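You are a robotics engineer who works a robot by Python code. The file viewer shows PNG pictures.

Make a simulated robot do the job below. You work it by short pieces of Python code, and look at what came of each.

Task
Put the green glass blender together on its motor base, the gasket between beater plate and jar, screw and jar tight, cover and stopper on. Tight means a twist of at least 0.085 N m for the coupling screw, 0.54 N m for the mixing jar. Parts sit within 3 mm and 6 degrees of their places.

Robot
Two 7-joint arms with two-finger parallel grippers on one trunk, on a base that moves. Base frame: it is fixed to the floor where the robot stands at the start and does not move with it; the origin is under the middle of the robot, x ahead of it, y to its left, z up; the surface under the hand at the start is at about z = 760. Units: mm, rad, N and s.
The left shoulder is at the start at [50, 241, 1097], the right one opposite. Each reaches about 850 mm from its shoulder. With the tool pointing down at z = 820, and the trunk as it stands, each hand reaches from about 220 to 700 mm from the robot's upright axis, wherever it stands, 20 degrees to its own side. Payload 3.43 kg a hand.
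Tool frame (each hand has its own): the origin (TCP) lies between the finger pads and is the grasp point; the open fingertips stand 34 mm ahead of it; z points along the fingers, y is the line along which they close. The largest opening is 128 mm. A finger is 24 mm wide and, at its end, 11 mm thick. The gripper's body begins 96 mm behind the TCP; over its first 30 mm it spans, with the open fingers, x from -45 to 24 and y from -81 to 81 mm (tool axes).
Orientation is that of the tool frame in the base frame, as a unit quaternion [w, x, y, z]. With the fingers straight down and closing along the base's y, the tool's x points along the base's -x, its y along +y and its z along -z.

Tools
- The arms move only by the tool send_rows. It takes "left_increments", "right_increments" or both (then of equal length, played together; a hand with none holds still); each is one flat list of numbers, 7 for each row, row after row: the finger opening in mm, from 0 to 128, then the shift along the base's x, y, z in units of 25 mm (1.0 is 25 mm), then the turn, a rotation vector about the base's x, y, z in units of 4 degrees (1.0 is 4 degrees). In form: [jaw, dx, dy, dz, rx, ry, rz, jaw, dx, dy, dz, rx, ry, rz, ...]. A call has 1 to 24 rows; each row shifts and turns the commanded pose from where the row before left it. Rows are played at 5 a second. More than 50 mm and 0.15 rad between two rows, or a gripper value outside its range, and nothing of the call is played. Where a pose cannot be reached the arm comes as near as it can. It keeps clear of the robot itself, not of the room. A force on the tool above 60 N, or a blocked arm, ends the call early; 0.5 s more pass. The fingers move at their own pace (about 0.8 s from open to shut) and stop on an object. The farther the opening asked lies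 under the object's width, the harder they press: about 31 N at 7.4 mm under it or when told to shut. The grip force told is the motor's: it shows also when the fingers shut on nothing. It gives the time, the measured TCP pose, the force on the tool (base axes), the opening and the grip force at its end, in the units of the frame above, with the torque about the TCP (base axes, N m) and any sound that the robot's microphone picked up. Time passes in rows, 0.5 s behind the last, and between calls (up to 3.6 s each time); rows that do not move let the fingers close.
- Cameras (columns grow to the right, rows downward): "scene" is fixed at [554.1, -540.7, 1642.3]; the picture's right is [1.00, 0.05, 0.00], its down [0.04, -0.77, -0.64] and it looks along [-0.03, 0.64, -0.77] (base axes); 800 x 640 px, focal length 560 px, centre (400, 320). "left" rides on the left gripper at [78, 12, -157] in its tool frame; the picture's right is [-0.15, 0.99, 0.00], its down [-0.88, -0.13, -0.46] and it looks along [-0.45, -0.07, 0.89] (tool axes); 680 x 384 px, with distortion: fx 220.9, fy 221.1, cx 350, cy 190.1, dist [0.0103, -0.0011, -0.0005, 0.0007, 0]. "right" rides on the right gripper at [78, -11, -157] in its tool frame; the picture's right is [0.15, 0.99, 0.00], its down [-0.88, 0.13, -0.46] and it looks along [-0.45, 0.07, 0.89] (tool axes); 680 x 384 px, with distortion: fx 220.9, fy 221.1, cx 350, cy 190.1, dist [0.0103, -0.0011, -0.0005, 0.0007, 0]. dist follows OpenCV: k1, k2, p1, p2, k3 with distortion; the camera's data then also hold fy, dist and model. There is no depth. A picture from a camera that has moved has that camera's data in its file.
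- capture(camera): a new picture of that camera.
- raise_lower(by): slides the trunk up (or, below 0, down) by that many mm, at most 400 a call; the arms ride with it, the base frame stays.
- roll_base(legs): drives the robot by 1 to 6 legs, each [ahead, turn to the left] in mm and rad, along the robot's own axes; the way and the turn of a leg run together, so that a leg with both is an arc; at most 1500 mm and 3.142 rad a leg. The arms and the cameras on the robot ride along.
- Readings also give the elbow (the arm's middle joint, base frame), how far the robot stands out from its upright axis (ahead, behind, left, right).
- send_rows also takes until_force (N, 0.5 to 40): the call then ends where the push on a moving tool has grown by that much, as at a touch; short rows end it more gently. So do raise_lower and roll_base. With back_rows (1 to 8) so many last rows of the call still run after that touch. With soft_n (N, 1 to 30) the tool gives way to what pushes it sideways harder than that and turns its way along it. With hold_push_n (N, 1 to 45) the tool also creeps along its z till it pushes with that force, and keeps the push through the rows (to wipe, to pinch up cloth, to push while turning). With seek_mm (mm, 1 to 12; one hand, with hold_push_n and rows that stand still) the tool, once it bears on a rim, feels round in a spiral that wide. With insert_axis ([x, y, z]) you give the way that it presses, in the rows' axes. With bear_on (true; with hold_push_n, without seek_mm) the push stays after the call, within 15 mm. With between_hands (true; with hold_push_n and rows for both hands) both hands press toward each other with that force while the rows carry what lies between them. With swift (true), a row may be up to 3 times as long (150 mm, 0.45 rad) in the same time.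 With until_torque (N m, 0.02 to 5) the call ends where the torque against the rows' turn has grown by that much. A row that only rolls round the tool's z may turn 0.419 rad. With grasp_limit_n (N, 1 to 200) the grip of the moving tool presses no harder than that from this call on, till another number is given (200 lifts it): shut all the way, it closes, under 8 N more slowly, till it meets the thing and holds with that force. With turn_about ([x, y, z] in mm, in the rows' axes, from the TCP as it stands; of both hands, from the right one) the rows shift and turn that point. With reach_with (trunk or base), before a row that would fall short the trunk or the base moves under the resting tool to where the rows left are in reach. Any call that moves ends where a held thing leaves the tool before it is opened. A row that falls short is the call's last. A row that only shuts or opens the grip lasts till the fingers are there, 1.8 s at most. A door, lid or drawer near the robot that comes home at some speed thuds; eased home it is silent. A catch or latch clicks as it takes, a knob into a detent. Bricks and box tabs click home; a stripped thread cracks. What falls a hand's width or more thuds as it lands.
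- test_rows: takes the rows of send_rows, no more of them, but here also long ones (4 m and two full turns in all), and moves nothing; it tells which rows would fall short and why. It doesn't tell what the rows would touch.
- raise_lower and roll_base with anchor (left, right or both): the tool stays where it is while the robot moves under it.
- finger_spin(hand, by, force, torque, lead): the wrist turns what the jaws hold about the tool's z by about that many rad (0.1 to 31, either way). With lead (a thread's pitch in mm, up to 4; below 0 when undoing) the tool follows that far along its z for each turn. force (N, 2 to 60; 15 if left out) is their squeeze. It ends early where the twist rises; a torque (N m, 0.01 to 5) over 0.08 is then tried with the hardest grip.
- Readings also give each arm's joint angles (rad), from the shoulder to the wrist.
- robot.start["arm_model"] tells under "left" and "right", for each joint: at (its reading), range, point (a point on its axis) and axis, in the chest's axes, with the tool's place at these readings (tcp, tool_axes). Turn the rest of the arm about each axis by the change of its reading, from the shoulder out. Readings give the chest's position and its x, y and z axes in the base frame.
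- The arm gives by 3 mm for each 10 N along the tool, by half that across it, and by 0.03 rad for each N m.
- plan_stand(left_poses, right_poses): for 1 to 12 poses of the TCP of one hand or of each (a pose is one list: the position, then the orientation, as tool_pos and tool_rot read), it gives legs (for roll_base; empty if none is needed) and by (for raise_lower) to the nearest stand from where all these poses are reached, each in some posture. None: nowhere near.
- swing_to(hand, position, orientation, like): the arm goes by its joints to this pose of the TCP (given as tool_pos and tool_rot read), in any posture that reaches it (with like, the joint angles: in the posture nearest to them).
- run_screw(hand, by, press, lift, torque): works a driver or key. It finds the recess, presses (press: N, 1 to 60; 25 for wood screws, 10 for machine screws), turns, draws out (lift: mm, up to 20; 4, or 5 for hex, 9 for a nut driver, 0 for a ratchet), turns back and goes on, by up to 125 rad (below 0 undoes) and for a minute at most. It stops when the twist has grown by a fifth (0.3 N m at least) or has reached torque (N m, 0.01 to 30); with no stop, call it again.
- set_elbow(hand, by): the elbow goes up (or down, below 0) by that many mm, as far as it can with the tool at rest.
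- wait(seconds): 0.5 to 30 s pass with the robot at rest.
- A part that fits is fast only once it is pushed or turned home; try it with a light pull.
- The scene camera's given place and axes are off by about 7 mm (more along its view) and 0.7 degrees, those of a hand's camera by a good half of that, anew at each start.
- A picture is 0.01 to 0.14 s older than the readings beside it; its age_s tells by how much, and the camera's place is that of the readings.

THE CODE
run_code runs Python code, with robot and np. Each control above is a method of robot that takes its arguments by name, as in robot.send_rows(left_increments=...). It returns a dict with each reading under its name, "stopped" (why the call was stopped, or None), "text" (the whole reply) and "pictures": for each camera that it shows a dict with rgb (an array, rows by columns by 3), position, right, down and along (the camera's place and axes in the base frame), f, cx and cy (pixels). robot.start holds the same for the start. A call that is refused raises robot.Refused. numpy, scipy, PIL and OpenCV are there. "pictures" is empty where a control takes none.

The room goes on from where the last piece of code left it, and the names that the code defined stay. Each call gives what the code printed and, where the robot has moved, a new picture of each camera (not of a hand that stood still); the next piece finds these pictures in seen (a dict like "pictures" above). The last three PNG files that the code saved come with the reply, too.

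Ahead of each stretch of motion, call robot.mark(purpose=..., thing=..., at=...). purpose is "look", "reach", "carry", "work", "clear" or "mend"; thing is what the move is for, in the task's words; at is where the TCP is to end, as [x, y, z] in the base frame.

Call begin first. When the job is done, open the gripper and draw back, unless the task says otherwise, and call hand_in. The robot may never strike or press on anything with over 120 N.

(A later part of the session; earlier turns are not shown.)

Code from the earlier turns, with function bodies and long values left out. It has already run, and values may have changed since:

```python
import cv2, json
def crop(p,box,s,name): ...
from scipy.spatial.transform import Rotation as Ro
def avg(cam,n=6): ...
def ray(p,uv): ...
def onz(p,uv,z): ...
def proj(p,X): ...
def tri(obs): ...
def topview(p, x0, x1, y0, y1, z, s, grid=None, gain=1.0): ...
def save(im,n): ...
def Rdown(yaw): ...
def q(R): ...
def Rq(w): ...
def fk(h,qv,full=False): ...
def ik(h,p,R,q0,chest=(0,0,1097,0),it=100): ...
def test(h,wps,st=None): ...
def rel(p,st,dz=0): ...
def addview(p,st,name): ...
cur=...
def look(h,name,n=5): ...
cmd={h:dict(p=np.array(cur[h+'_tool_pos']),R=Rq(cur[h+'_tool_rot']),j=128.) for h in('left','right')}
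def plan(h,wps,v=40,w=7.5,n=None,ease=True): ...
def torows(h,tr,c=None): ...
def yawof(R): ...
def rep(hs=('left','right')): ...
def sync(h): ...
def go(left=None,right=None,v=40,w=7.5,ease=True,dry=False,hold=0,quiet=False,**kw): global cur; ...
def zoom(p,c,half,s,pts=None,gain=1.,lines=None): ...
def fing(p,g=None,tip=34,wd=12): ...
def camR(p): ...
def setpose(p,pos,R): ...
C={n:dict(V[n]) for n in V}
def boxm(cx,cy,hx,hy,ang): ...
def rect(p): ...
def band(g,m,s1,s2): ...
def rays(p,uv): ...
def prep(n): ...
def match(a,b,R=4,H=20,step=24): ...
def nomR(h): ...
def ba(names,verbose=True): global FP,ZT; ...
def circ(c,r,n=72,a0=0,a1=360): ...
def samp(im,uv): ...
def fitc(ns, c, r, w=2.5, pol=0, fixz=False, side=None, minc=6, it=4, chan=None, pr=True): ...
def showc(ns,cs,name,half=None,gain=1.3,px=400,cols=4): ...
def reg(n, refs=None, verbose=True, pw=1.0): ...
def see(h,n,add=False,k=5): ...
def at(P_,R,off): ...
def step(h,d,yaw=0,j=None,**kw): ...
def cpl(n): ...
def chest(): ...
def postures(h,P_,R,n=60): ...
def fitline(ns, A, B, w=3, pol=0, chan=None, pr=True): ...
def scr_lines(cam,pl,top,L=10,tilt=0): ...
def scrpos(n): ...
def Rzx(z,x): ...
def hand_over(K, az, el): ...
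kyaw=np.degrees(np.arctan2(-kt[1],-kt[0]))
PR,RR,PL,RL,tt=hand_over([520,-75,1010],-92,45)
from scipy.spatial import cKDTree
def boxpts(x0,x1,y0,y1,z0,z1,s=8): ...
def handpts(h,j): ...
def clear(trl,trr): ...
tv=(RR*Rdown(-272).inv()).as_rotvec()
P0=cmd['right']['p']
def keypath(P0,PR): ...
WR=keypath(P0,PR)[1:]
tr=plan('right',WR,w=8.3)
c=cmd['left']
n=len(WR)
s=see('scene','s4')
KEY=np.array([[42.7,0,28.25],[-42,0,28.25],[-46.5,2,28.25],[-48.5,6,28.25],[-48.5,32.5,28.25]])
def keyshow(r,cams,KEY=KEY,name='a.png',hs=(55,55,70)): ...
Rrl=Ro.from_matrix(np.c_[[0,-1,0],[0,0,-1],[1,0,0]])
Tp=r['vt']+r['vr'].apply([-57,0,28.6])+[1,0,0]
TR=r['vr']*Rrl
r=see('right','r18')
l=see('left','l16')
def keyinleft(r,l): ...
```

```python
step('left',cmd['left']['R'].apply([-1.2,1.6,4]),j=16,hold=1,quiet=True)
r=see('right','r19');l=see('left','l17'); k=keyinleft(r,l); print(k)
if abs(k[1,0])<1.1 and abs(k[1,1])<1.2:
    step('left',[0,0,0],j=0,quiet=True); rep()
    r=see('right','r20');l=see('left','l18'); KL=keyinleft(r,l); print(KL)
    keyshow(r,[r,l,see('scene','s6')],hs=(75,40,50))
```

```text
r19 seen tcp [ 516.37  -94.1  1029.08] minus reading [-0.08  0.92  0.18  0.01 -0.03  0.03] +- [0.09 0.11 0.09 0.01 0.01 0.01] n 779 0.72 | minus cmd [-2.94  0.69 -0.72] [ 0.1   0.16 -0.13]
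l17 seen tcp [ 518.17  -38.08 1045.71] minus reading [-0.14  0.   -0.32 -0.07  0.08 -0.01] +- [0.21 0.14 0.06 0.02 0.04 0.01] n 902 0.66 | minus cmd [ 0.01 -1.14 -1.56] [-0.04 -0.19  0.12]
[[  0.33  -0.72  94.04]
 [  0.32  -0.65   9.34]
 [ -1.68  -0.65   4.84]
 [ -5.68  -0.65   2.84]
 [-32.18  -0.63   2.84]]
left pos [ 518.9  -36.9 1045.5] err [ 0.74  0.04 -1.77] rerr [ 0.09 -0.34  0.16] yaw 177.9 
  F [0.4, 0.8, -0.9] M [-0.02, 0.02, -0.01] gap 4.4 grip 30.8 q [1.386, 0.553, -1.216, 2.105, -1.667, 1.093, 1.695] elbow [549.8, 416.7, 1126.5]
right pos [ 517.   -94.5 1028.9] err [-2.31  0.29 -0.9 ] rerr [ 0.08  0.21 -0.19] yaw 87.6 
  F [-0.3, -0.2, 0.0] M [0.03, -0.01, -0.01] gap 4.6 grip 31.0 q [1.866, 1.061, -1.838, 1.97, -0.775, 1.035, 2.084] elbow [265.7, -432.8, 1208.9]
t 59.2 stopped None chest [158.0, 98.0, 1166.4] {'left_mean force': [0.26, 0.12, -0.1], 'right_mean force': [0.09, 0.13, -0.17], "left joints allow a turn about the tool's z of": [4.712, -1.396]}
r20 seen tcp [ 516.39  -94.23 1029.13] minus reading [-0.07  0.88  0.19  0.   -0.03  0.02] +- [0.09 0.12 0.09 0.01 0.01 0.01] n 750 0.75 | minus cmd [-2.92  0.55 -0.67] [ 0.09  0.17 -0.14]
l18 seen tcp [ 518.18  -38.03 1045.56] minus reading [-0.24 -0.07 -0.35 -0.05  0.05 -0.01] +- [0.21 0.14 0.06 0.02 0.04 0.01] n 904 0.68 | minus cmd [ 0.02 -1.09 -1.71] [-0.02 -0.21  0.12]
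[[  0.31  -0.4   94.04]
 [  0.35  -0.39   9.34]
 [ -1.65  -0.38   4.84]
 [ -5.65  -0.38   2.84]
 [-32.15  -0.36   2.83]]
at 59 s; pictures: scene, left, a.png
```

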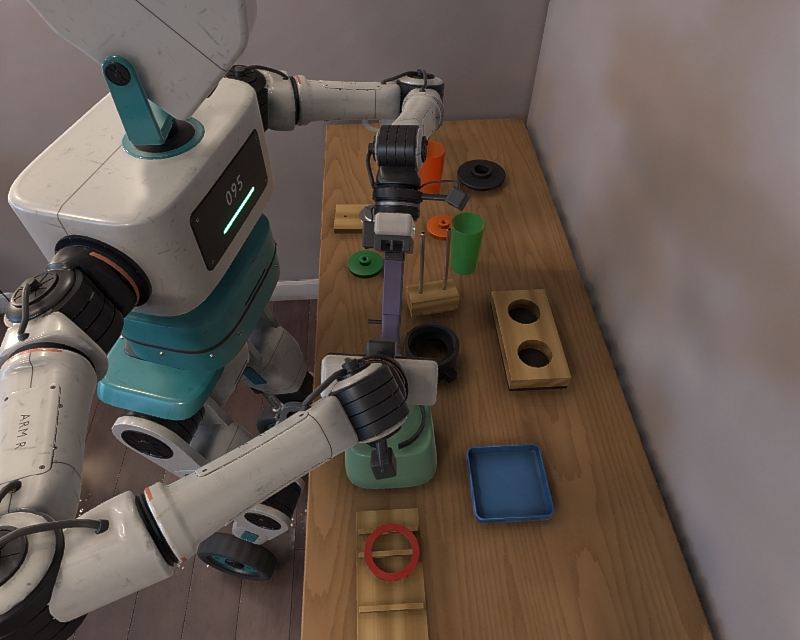

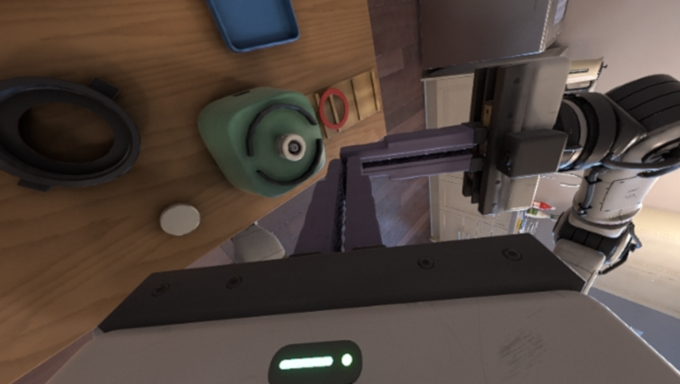

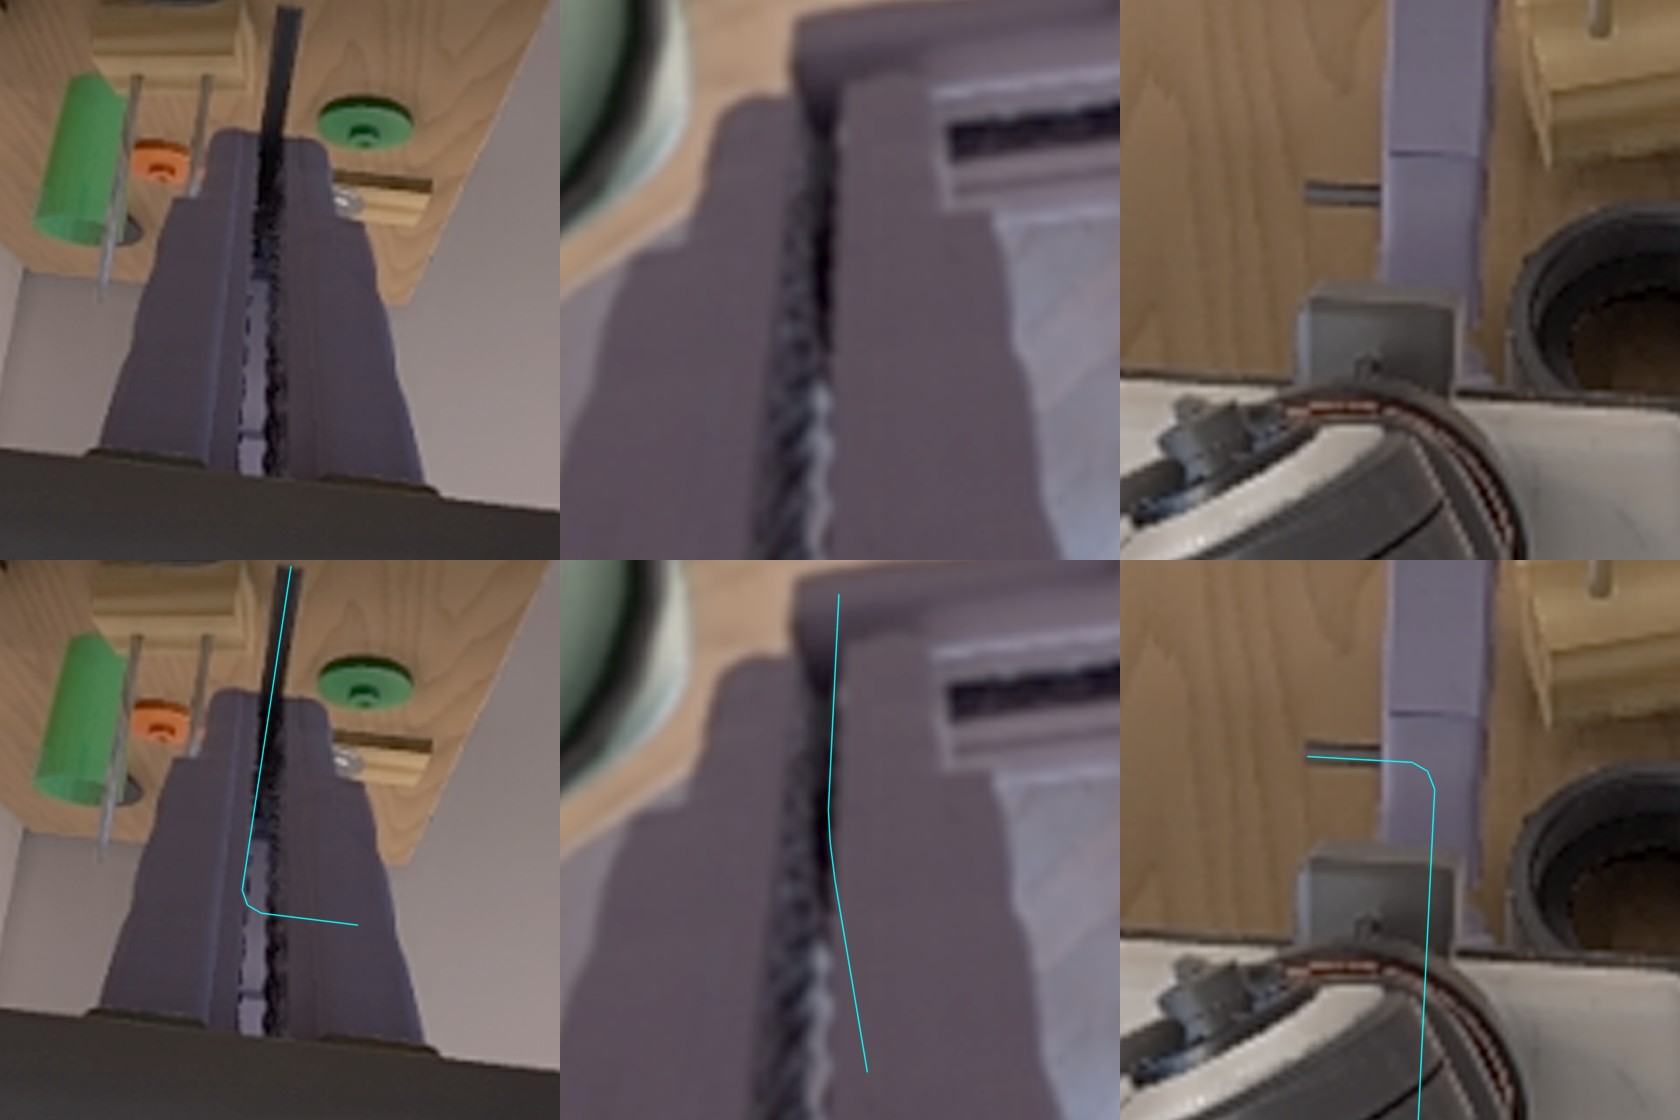

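```python
robot.mark(purpose='clear',thing='hex key',at=[516,-195,965])
step('right',[0,0,0],j=26,quiet=True); print(cur['right_finger_gap'],cur['left_finger_gap'])
cmd['right']['p']=cmd['right']['p']+[-1.5,.3,-.3]; cmd['left']['p']=cmd['left']['p']+[0,-.5,-.8]
Pr=cmd['right']['p'];zr=cmd['right']['R'].apply([0,0,1])
go(right=[(Pr-zr*28,),(Pr+[0,-70,-10],None,34),([516,-195,965],None,40)],v=30,quiet=True)
ktip=np.array([.3,0,94.])
robot.mark(purpose='carry',thing='hex key',at=[514,-89,988])
R2=Rdown(190); HP=np.array([514,-88.6,888.])
WL=[(at(HP+[0,0,25],R2,ktip),R2),(at(HP+[0,0,7],R2,ktip),R2)]
tr=plan('left',WL); c=cmd['right']; print(clear(tr,[(c['p'],c['R'],c['j'])]*len(tr)))
print(np.array([a+b.apply(ktip) for a,b,_ in tr]))
print(clear([(WL[-1][0],Rdown(y),5) for y in range(0,360,20)],[(c['p'],c['R'],c['j'])]*18))
```

```text
25.6 4.3
[120. 112. 102.  92.  82.  74.  66.  61.  57.]
[[ 515.72 -103.68  975.29]
 [ 516.16 -103.21  966.4 ]
 [ 516.56 -101.79  953.95]
 [ 516.62  -99.65  942.65]
 [ 516.32  -96.93  932.58]
 [ 515.68  -93.79  923.8 ]
 [ 514.67  -90.41  916.37]
 [ 514.    -88.6   907.65]
 [ 514.    -88.6   895.  ]]
[60. 57. 58. 60. 62. 59. 57. 58. 60. 60. 54. 56. 60. 62. 59. 57. 55. 55.]
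at 62 s; pictures: scene, right
```

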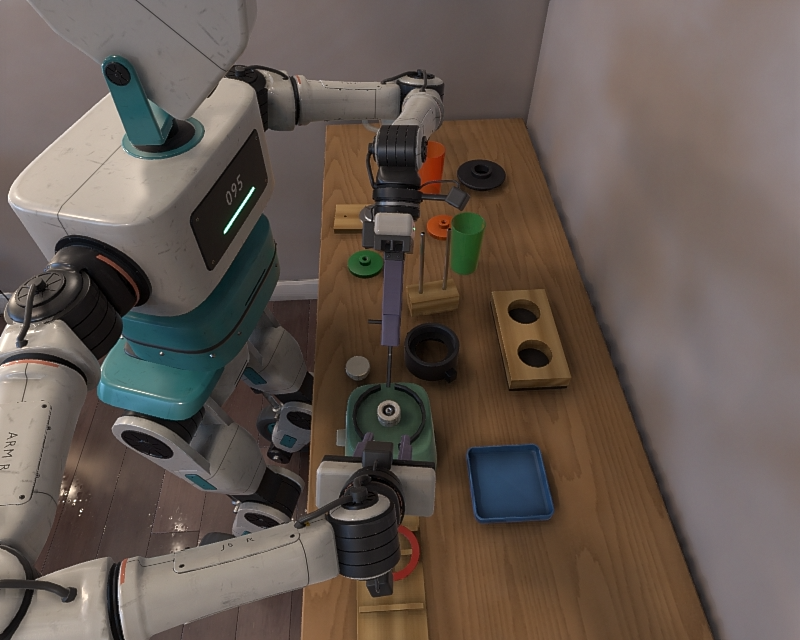

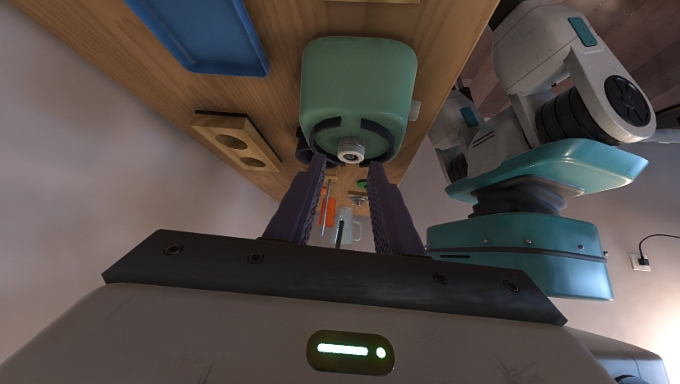

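```python
if go(left=WL,dry=True,v=30): go(left=WL,v=30,hold=2)
l=see('left','l19'); r=see('right','r21'); s=see('scene','s7')
def tipshow(l,r,s):
    X=l['vt']+l['vr'].apply([ktip,ktip-[0,0,60]]); print('tip-head',X[0]-HP)
    save(np.vstack([np.hstack([cv2.resize(zoom(c,proj(c,X[0])[0],hh,280/hh,gain=1.5,lines=[proj(c,X),proj(c,circ(X[0],2.7)),proj(c,circ(HP,5))] if k else None),(560,560)) for c,hh in zip([l,r,s],(20,20,20))]) for k in(0,1)]),'a.png')
tipshow(l,r,s)
```

```text
9 rows: every row is in reach
left pos [514.6 -86.3 989.3] err [0.9  2.35 0.3 ] rerr [ 0.13 -0.22 -0.13] yaw -170.1 
  F [0.9, 0.2, 0.6] M [-0.02, 0.01, 0.01] gap 4.3 grip 31.1 q [1.663, -0.112, -1.489, 1.412, -1.492, 1.658, 1.902] elbow [541.1, 212.0, 1196.1]
t 64.2 stopped None chest [158.0, 98.0, 1166.4] {'left_mean force': [-0.53, 0.44, -0.09], 'right_mean force': [-0.54, -0.2, 0.12], "left joints allow a turn about the tool's z of": [4.887, -1.047]}
l19 seen tcp [514.09 -86.88 988.42] minus reading [-0.07  0.45 -0.45  0.02  0.06 -0.03] +- [0.13 0.1  0.06 0.01 0.03 0.  ] n 1046 0.74 | minus cmd [ 0.38  1.77 -0.58] [ 0.09 -0.08 -0.12]
r21 seen tcp [ 516.61 -193.73  964.45] minus reading [ 0.59 -0.02 -0.24 -0.04 -0.01 -0.01] +- [0.08 0.12 0.09 0.01 0.01 0.01] n 537 0.71 | minus cmd [ 0.61  1.27 -0.55] [ 0.27 -0.01 -0.22]
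tip-head [0.51 1.91 6.42]
at 64 s; pictures: scene, left, a.png
```

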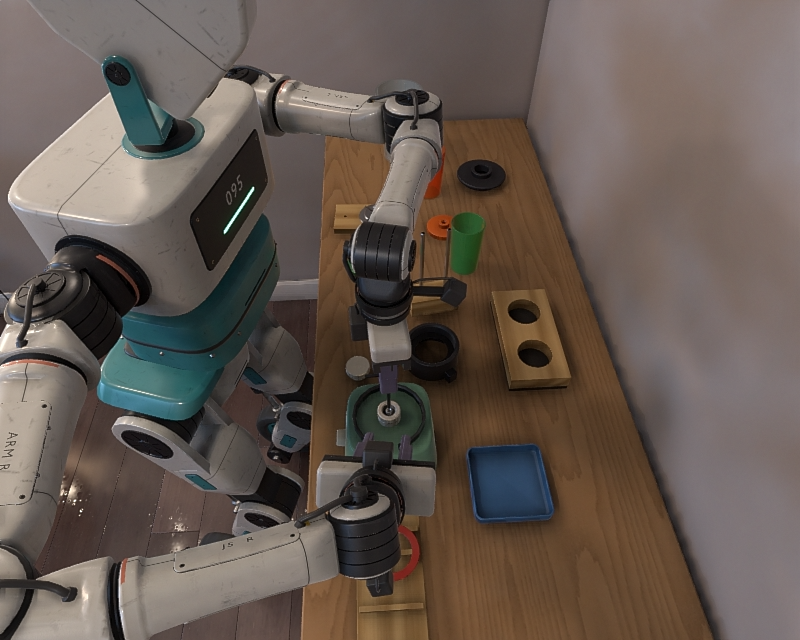

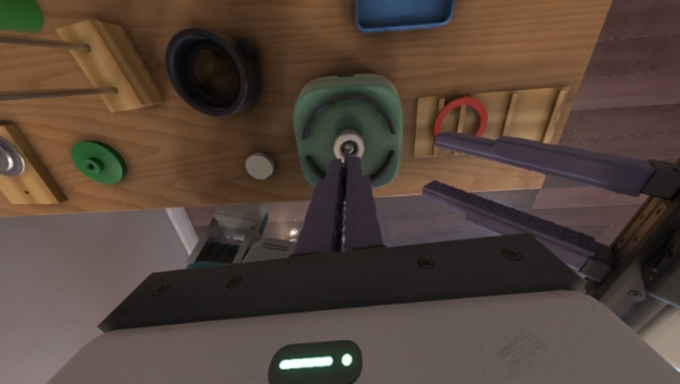

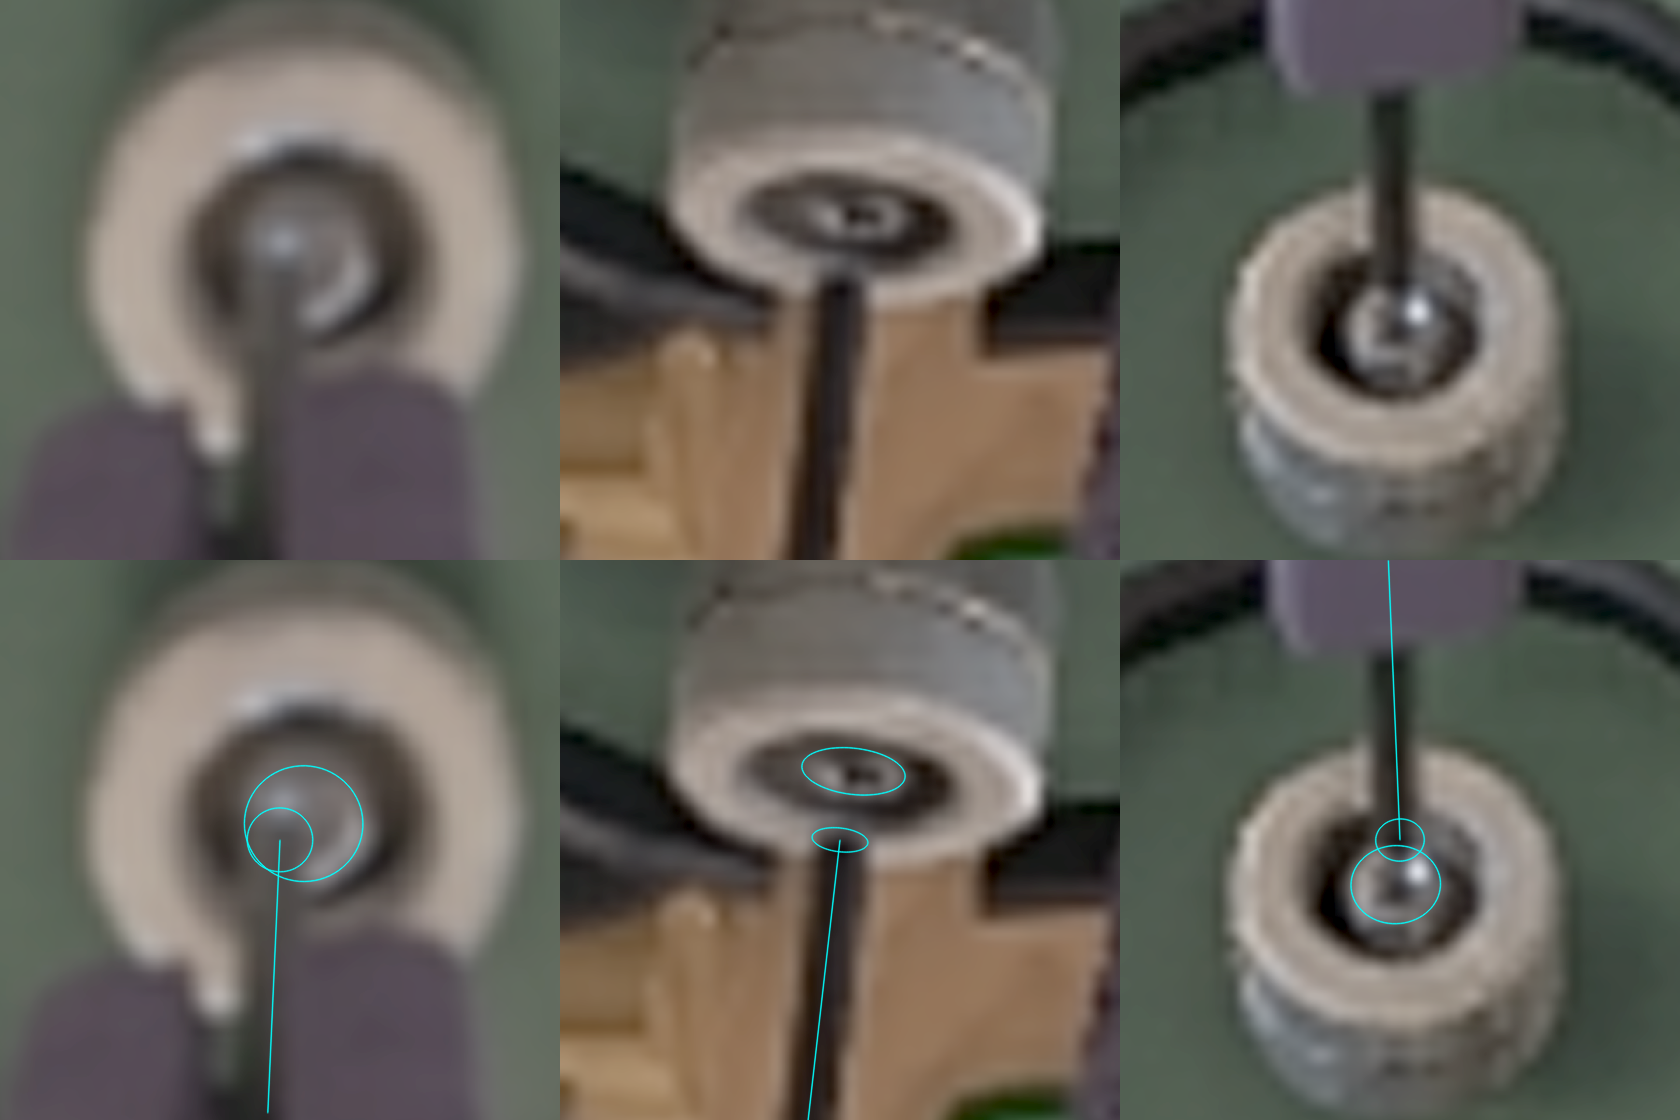

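```python
ktip=np.array([-.1,0,94.])
step('left',[-.1,-1.7,-2],hold=2,quiet=True)
l=see('left','l20'); r=see('right','r22'); s=see('scene','s8'); tipshow(l,r,s)
```

```text
l20 seen tcp [515.21 -89.29 985.77] minus reading [-1.08 -0.21  1.04 -0.03  0.1   0.04] +- [0.13 0.1  0.06 0.01 0.03 0.  ] n 1030 0.73 | minus cmd [ 1.61  1.06 -1.23] [ 0.06 -0.06 -0.1 ]
r22 seen tcp [ 516.61 -193.97  964.41] minus reading [ 0.68 -0.21 -0.18 -0.03  0.    0.  ] +- [0.08 0.12 0.09 0.01 0.01 0.01] n 537 0.7 | minus cmd [ 0.61  1.03 -0.59] [ 0.29 -0.   -0.21]
tip-head [ 1.22 -0.61  3.77]
at 65 s; pictures: scene, a.png
```

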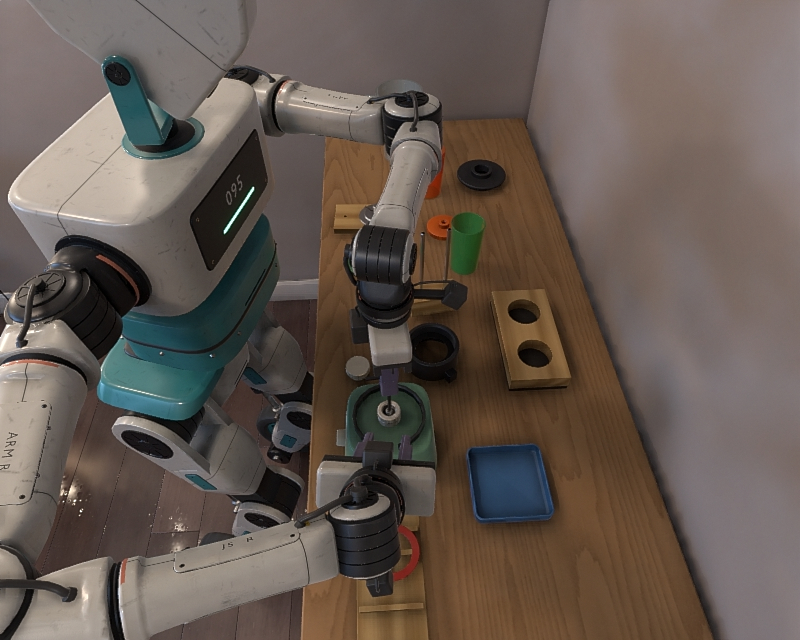

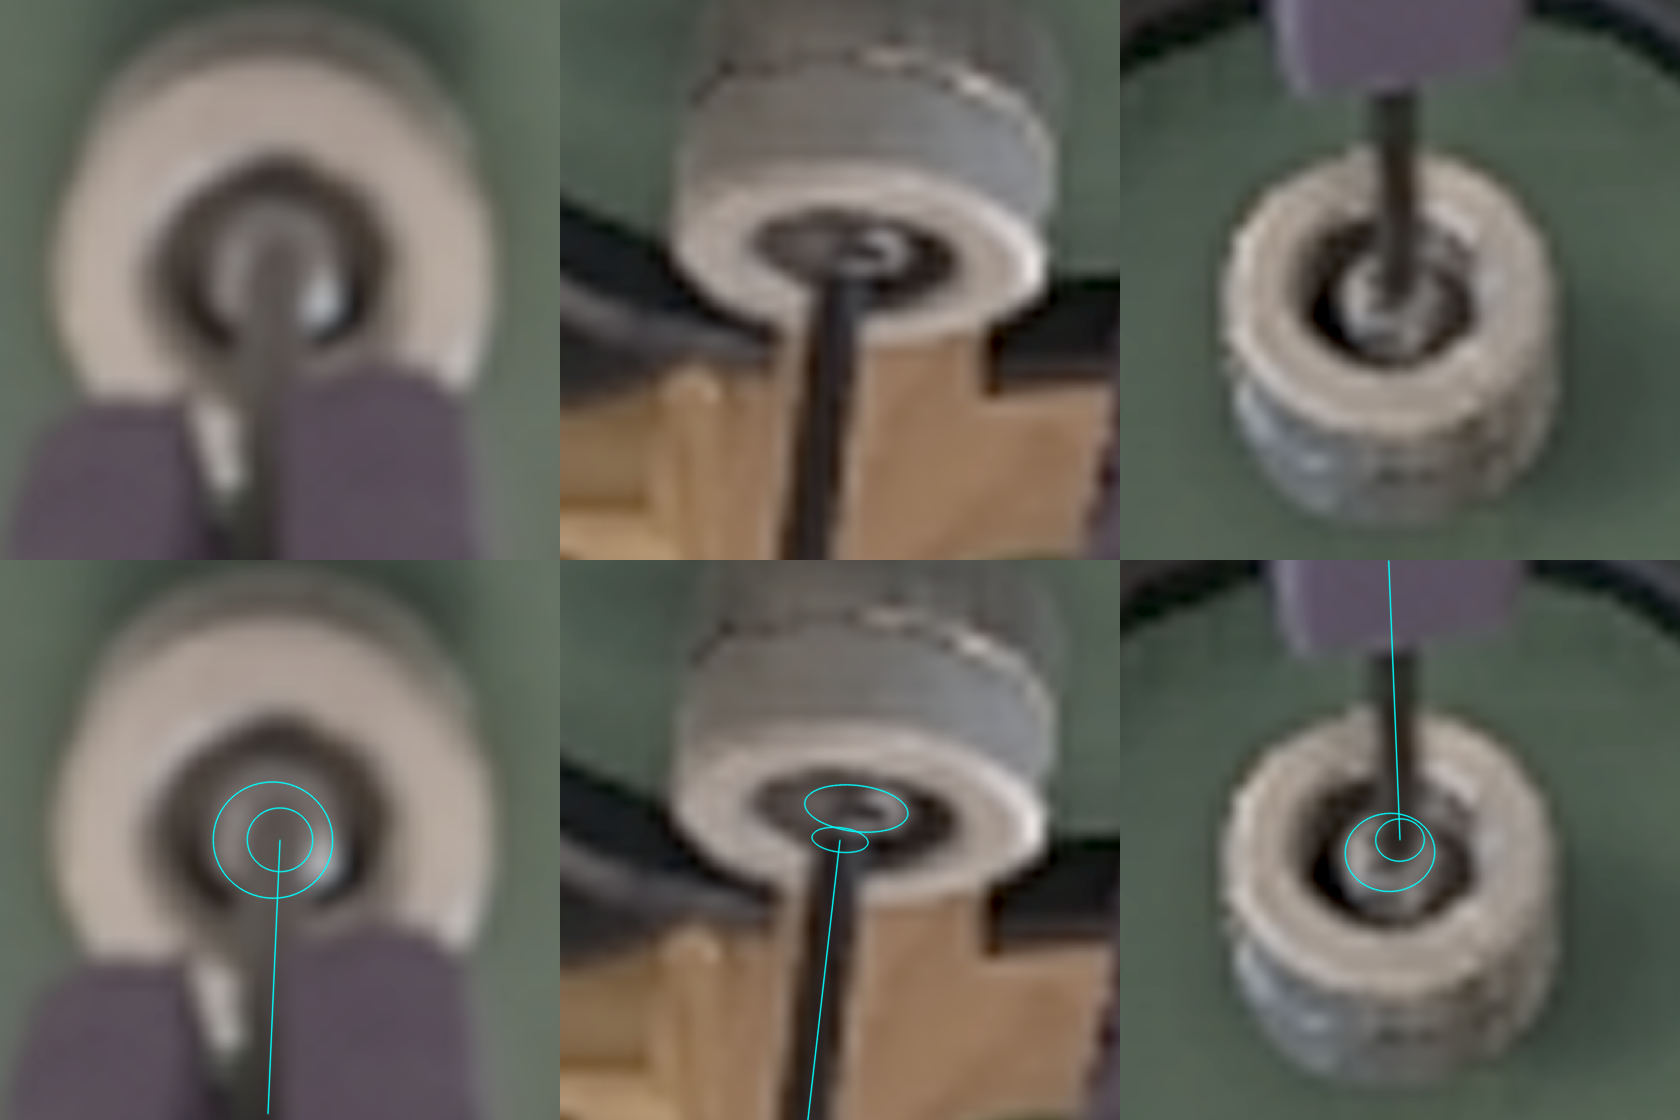

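```python
robot.mark(purpose='work',thing='coupling screw',at=[514,-89,973])
step('left',[-1.0,.3,0],quiet=True)
cur=robot.run_screw(hand='left',by=60,press=10,lift=5,torque=0.15)
print(cur['text']); sync('left')
l=see('left','l21'); r=see('right','r23'); s=see('scene','s9'); tipshow(l,r,s)
```

```text
time_s: 119.8
left_tool_pos: [514.3, -89.6, 980.4]
left_tool_rot: [-0.007, 0.997, 0.079, 0.0]
left_contact_force: [1.3, -1.1, 6.6]
left_mean force: [0.86, -0.72, 4.2]
left_moment: [-0.06, -0.09, 0.03]
left_finger_gap: 4.3
left_grasp_force: 31.3
left_joint angles: [1.709, -0.127, -1.566, 1.388, -1.429, 1.595, 1.873]
left_elbow: [538.5, 207.3, 1212.4]
right_tool_pos: [515.9, -193.4, 964.4]
right_tool_rot: [0.278, -0.64, 0.665, 0.267]
right_contact_force: [-0.5, -0.4, 0.0]
right_mean force: [0.16, 0.05, -0.06]
right_moment: [-0.02, -0.01, -0.02]
right_finger_gap: 38.3
right_grasp_force: 0.1
right_joint angles: [1.707, 1.21, -1.855, 1.789, -0.77, 1.166, 1.744]
right_elbow: [229.5, -452.8, 1179.8]
trunk travel left (down, up): [-339.0, 62.0]
robot x, y, heading: [157.9, 100.7, -0.198]
stands out: [493.0, 280.0, 298.0, 589.0]
chest position: [157.8, 98.1, 1166.5]
chest axes: [[0.98, -0.1989, 0.0003], [0.1989, 0.98, -0.0001], [-0.0003, 0.0001, 1.0]]
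turned: 0.0
stopped: the bit has found no recess
l21 seen tcp [514.19 -89.87 980.79] minus reading [ 0.09  0.47  0.27 -0.01  0.05 -0.01] +- [0.13 0.09 0.07 0.01 0.03 0.  ] n 989 0.7 | minus cmd [-0.11 -0.27  0.39] [-0.13  0.07 -0.01]
r23 seen tcp [ 516.45 -193.77  964.46] minus reading [ 0.63 -0.1  -0.22 -0.04 -0.01 -0.  ] +- [0.08 0.13 0.09 0.01 0.01 0.01] n 530 0.73 | minus cmd [ 0.45  1.23 -0.54] [ 0.27 -0.01 -0.21]
tip-head [-0.13 -0.19 -1.2 ]
at 120 s; pictures: scene, left, a.png
```

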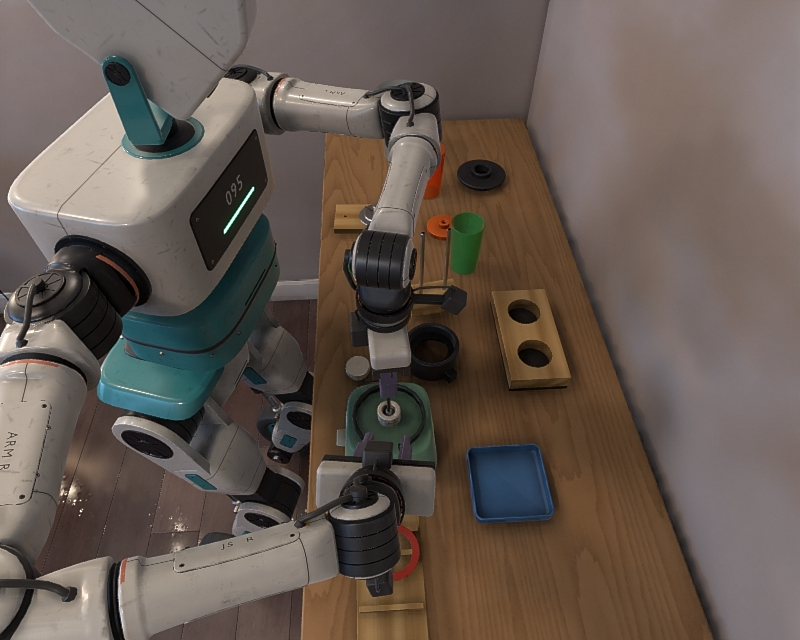

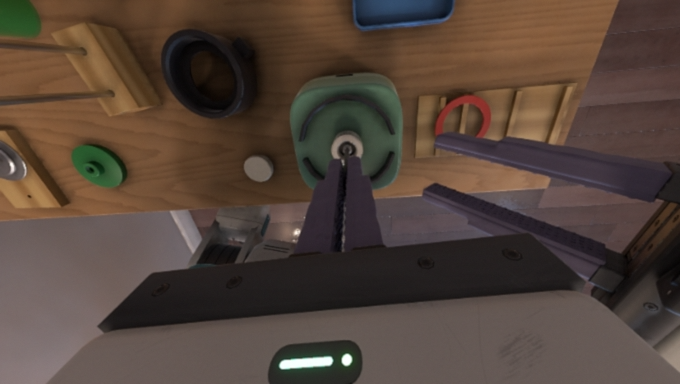

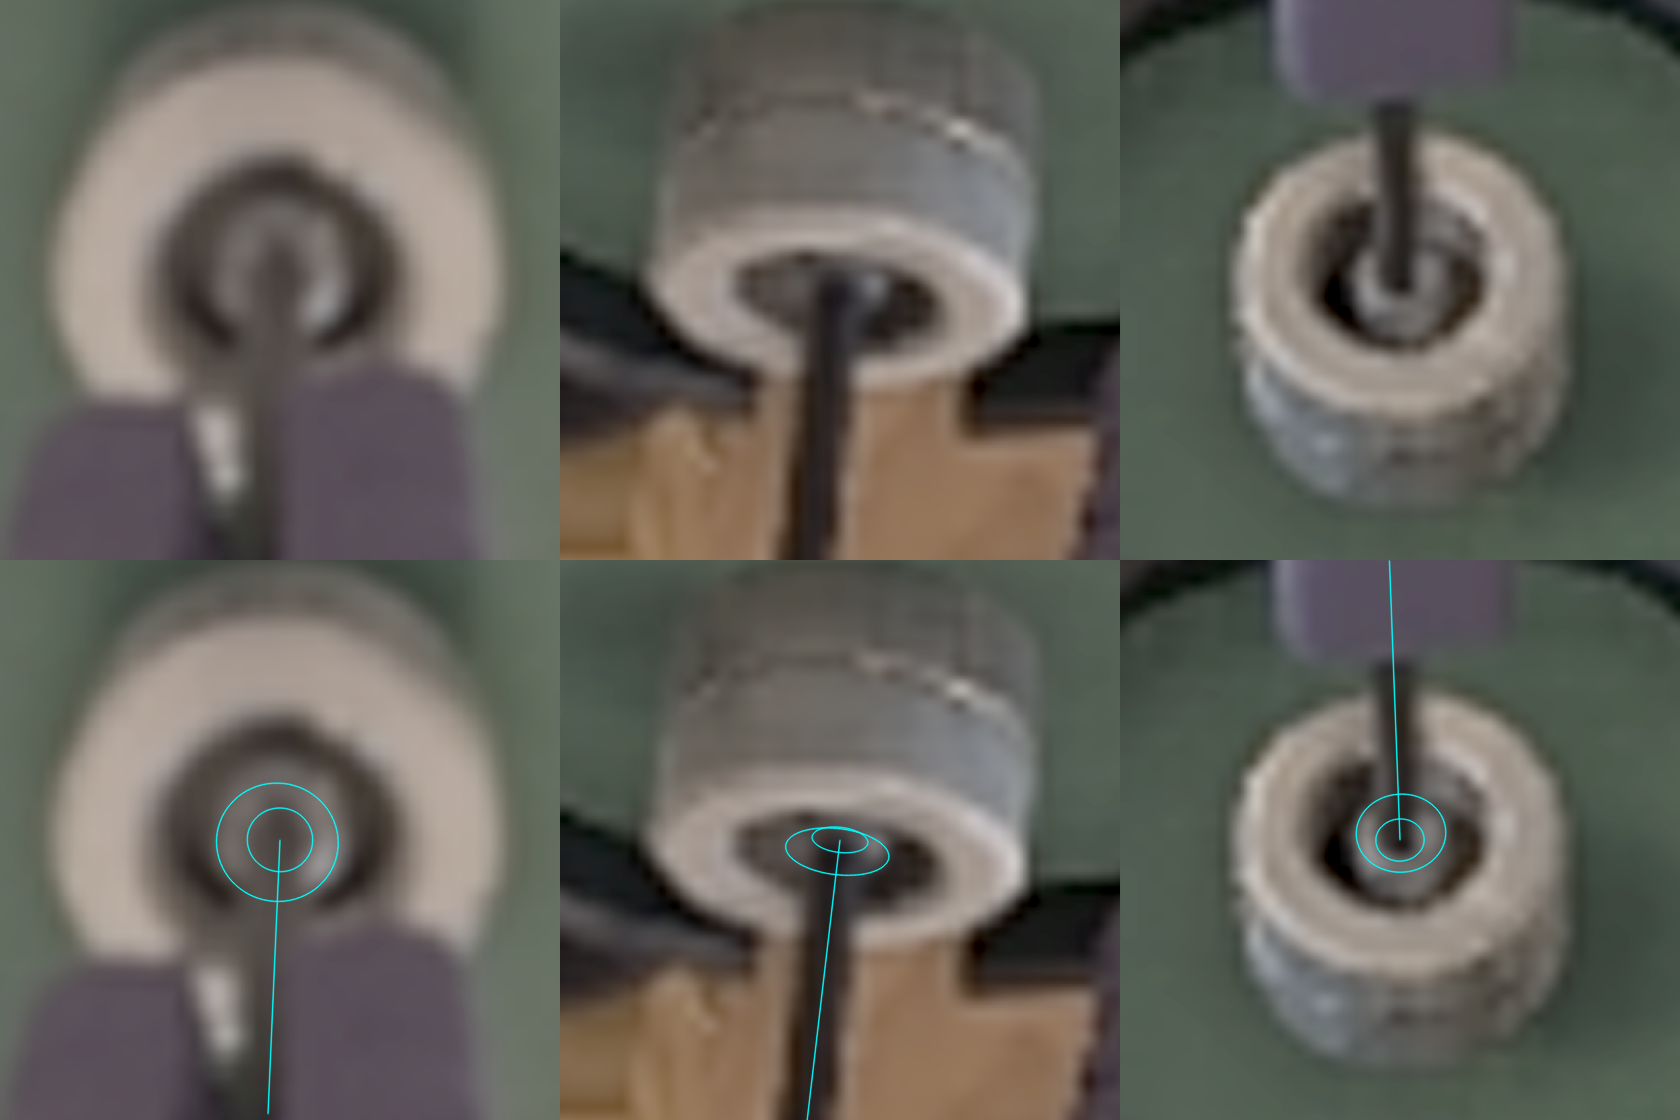

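```python
def roll(h,deg,per=12,**kw):
    # roll about the tool's z; + is clockwise seen from behind the tool
    global cur
    n=int(np.ceil(abs(deg)/per)); z=cmd[h]['R'].apply([0,0,1])
    cur=robot.send_rows(**{h+'_increments':[float(v) for v in [cmd[h]['j'],0,0,0,*(z*deg/n/4)]*n]},**kw)
    cmd[h]['R']=Ro.from_rotvec(z*deg,degrees=True)*cmd[h]['R']; rep([h]); return not cur['stopped']
l=C['l21']; cmd['left']['p']=l['vt'].copy(); cmd['left']['R']=l['vr']
tp=l['vt']+l['vr'].apply(ktip); y0=yawof(l['vr'])
robot.mark(purpose='work',thing='coupling screw',at=[514,-89,973])
W=[(at(tp,Rdown(y0-d),ktip),Rdown(y0-d)) for d in(15,75)]
go(left=W,w=5.1,ease=False,hold_push_n=5,until_torque=0.15)
l=see('left','l22'); r=see('right','r24'); s=see('scene','s10'); tipshow(l,r,s)
```

```text
left pos [513.4 -89.1 978.1] err [-0.51 -0.22 -2.7 ] rerr [ 0.32 -0.35 -0.07] yaw 114.0 
  F [0.2, -2.3, 3.8] M [-0.2, 0.01, 0.02] gap 4.3 grip 30.9 q [1.676, -0.119, -1.536, 1.41, -1.477, 1.614, 0.583] elbow [543.8, 208.2, 1198.5]
t 123.2 stopped None chest [157.8, 97.9, 1166.4] {"left joints allow a turn about the tool's z of": [3.491, -2.443]}
l22 seen tcp [513.59 -88.7  977.88] minus reading [ 1.03  0.68 -0.42 -0.06 -0.04  0.24] +- [0.08 0.2  0.19 0.03 0.02 0.02] n 462 0.67 | minus cmd [-0.32  0.18 -2.91] [ 0.21 -0.3   0.29]
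r24 seen tcp [ 516.43 -193.85  964.42] minus reading [ 0.65 -0.04 -0.28 -0.04 -0.01 -0.02] +- [0.08 0.13 0.09 0.01 0.01 0.01] n 522 0.69 | minus cmd [ 0.43  1.15 -0.58] [ 0.28 -0.02 -0.22]
tip-head [ 0.05  0.33 -4.11]
at 123 s; pictures: scene, left, a.png
```

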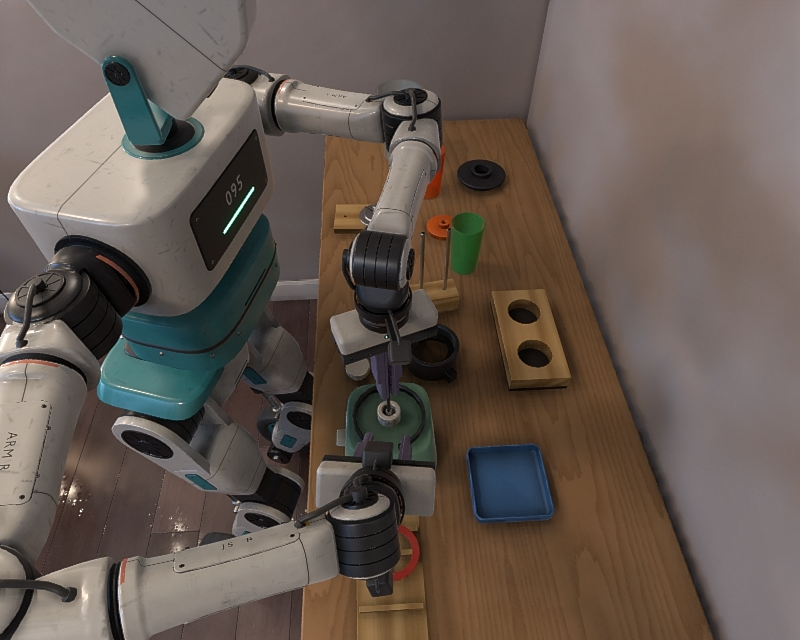

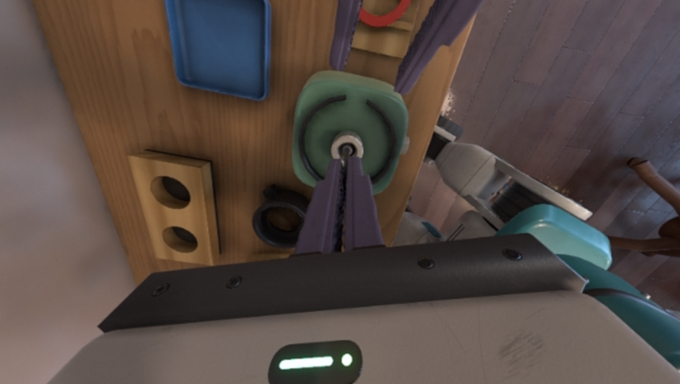

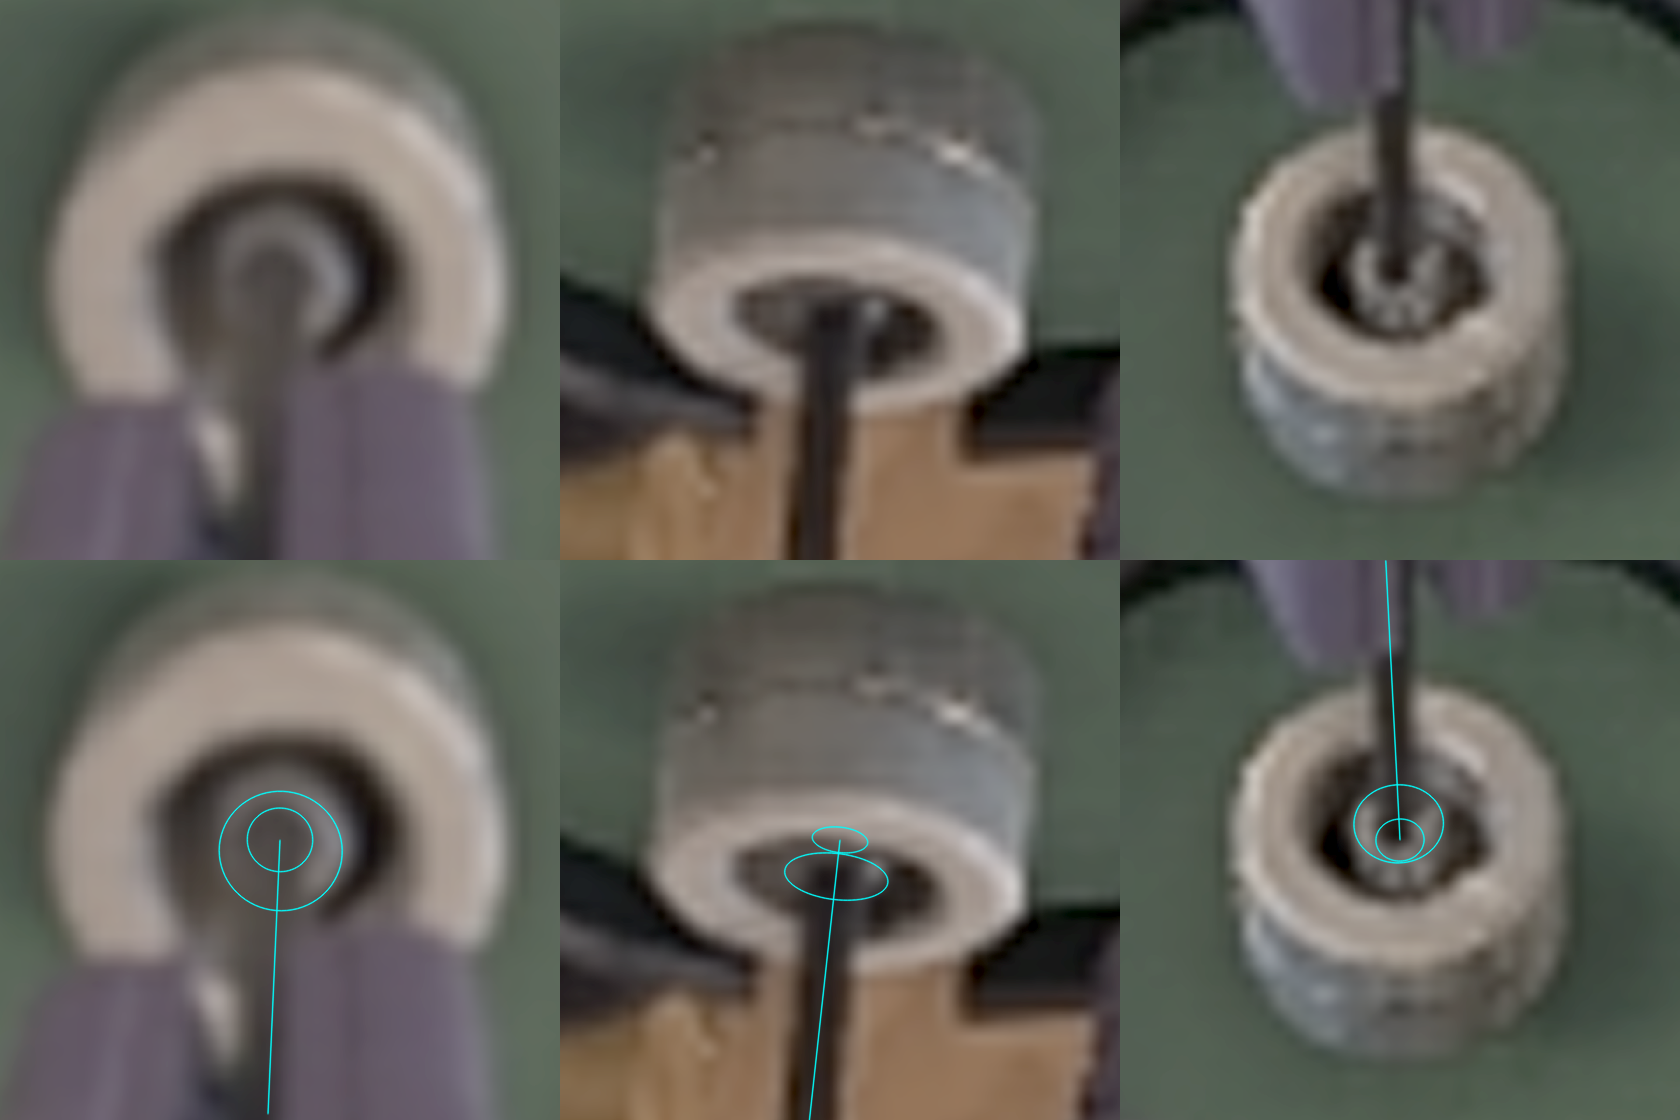

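```python
def roll(h,deg,per=12,pre=(),post=(),**kw):
    # roll about the tool's z (+ clockwise from behind); pre/post: (shift, degrees) rows before and after
    global cur
    z=cmd[h]['R'].apply([0,0,1]); rest=deg-sum(d for _,d in pre)-sum(d for _,d in post); n=int(np.ceil(abs(rest)/per)); rows=[]
    for sh,d in [*pre,*[((0,0,0),rest/max(n,1))]*n,*post]:
        rows+=[cmd[h]['j'],*(np.array(sh)/25),*(z*d/4)]; cmd[h]['p']=cmd[h]['p']+sh
    cur=robot.send_rows(**{h+'_increments':[float(v) for v in rows]},**kw)
    cmd[h]['R']=Ro.from_rotvec(z*deg,degrees=True)*cmd[h]['R']; rep([h]); return not cur['stopped']
cnt=[30]
def chk(pic=True):
    cnt[0]+=1; n=str(cnt[0]); l=see('left','l'+n)
    if pic: tipshow(l,see('right','r'+n),see('scene','s'+n))
    else: print('tip-head',l['vt']+l['vr'].apply(ktip)-HP)
    return l
roll('left',192,per=12,pre=[((0,-.6,0),6)],hold_push_n=5,until_torque=0.15)
l=chk()
```

```text
left pos [514.3 -88.1 977.7] err [ 0.39  1.38 -3.1 ] rerr [-0.47 -0.21 -0.2 ] yaw -78.1 
  F [0.8, 1.0, 5.0] M [-0.04, -0.08, 0.02] gap 4.3 grip 31.2 q [1.63, -0.106, -1.489, 1.426, -1.527, 1.646, -2.768] elbow [545.2, 211.1, 1186.7]
t 127.1 stopped None chest [157.7, 98.0, 1166.4] {"left joints allow a turn about the tool's z of": [0.175, -5.76]}
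l31 seen tcp [513.89 -87.9  977.55] minus reading [-0.48  0.14 -0.88 -0.    0.04 -0.  ] +- [0.06 0.13 0.1  0.02 0.02 0.01] n 794 0.74 | minus cmd [-0.02  1.59 -3.25] [-0.47 -0.15 -0.11]
r31 seen tcp [ 516.37 -193.73  964.48] minus reading [ 0.64  0.03 -0.31 -0.06 -0.   -0.06] +- [0.08 0.13 0.09 0.01 0.01 0.01] n 520 0.67 | minus cmd [ 0.37  1.27 -0.52] [ 0.27 -0.03 -0.23]
tip-head [ 0.16 -0.17 -4.45]
at 127 s; pictures: scene, left, a.png
```

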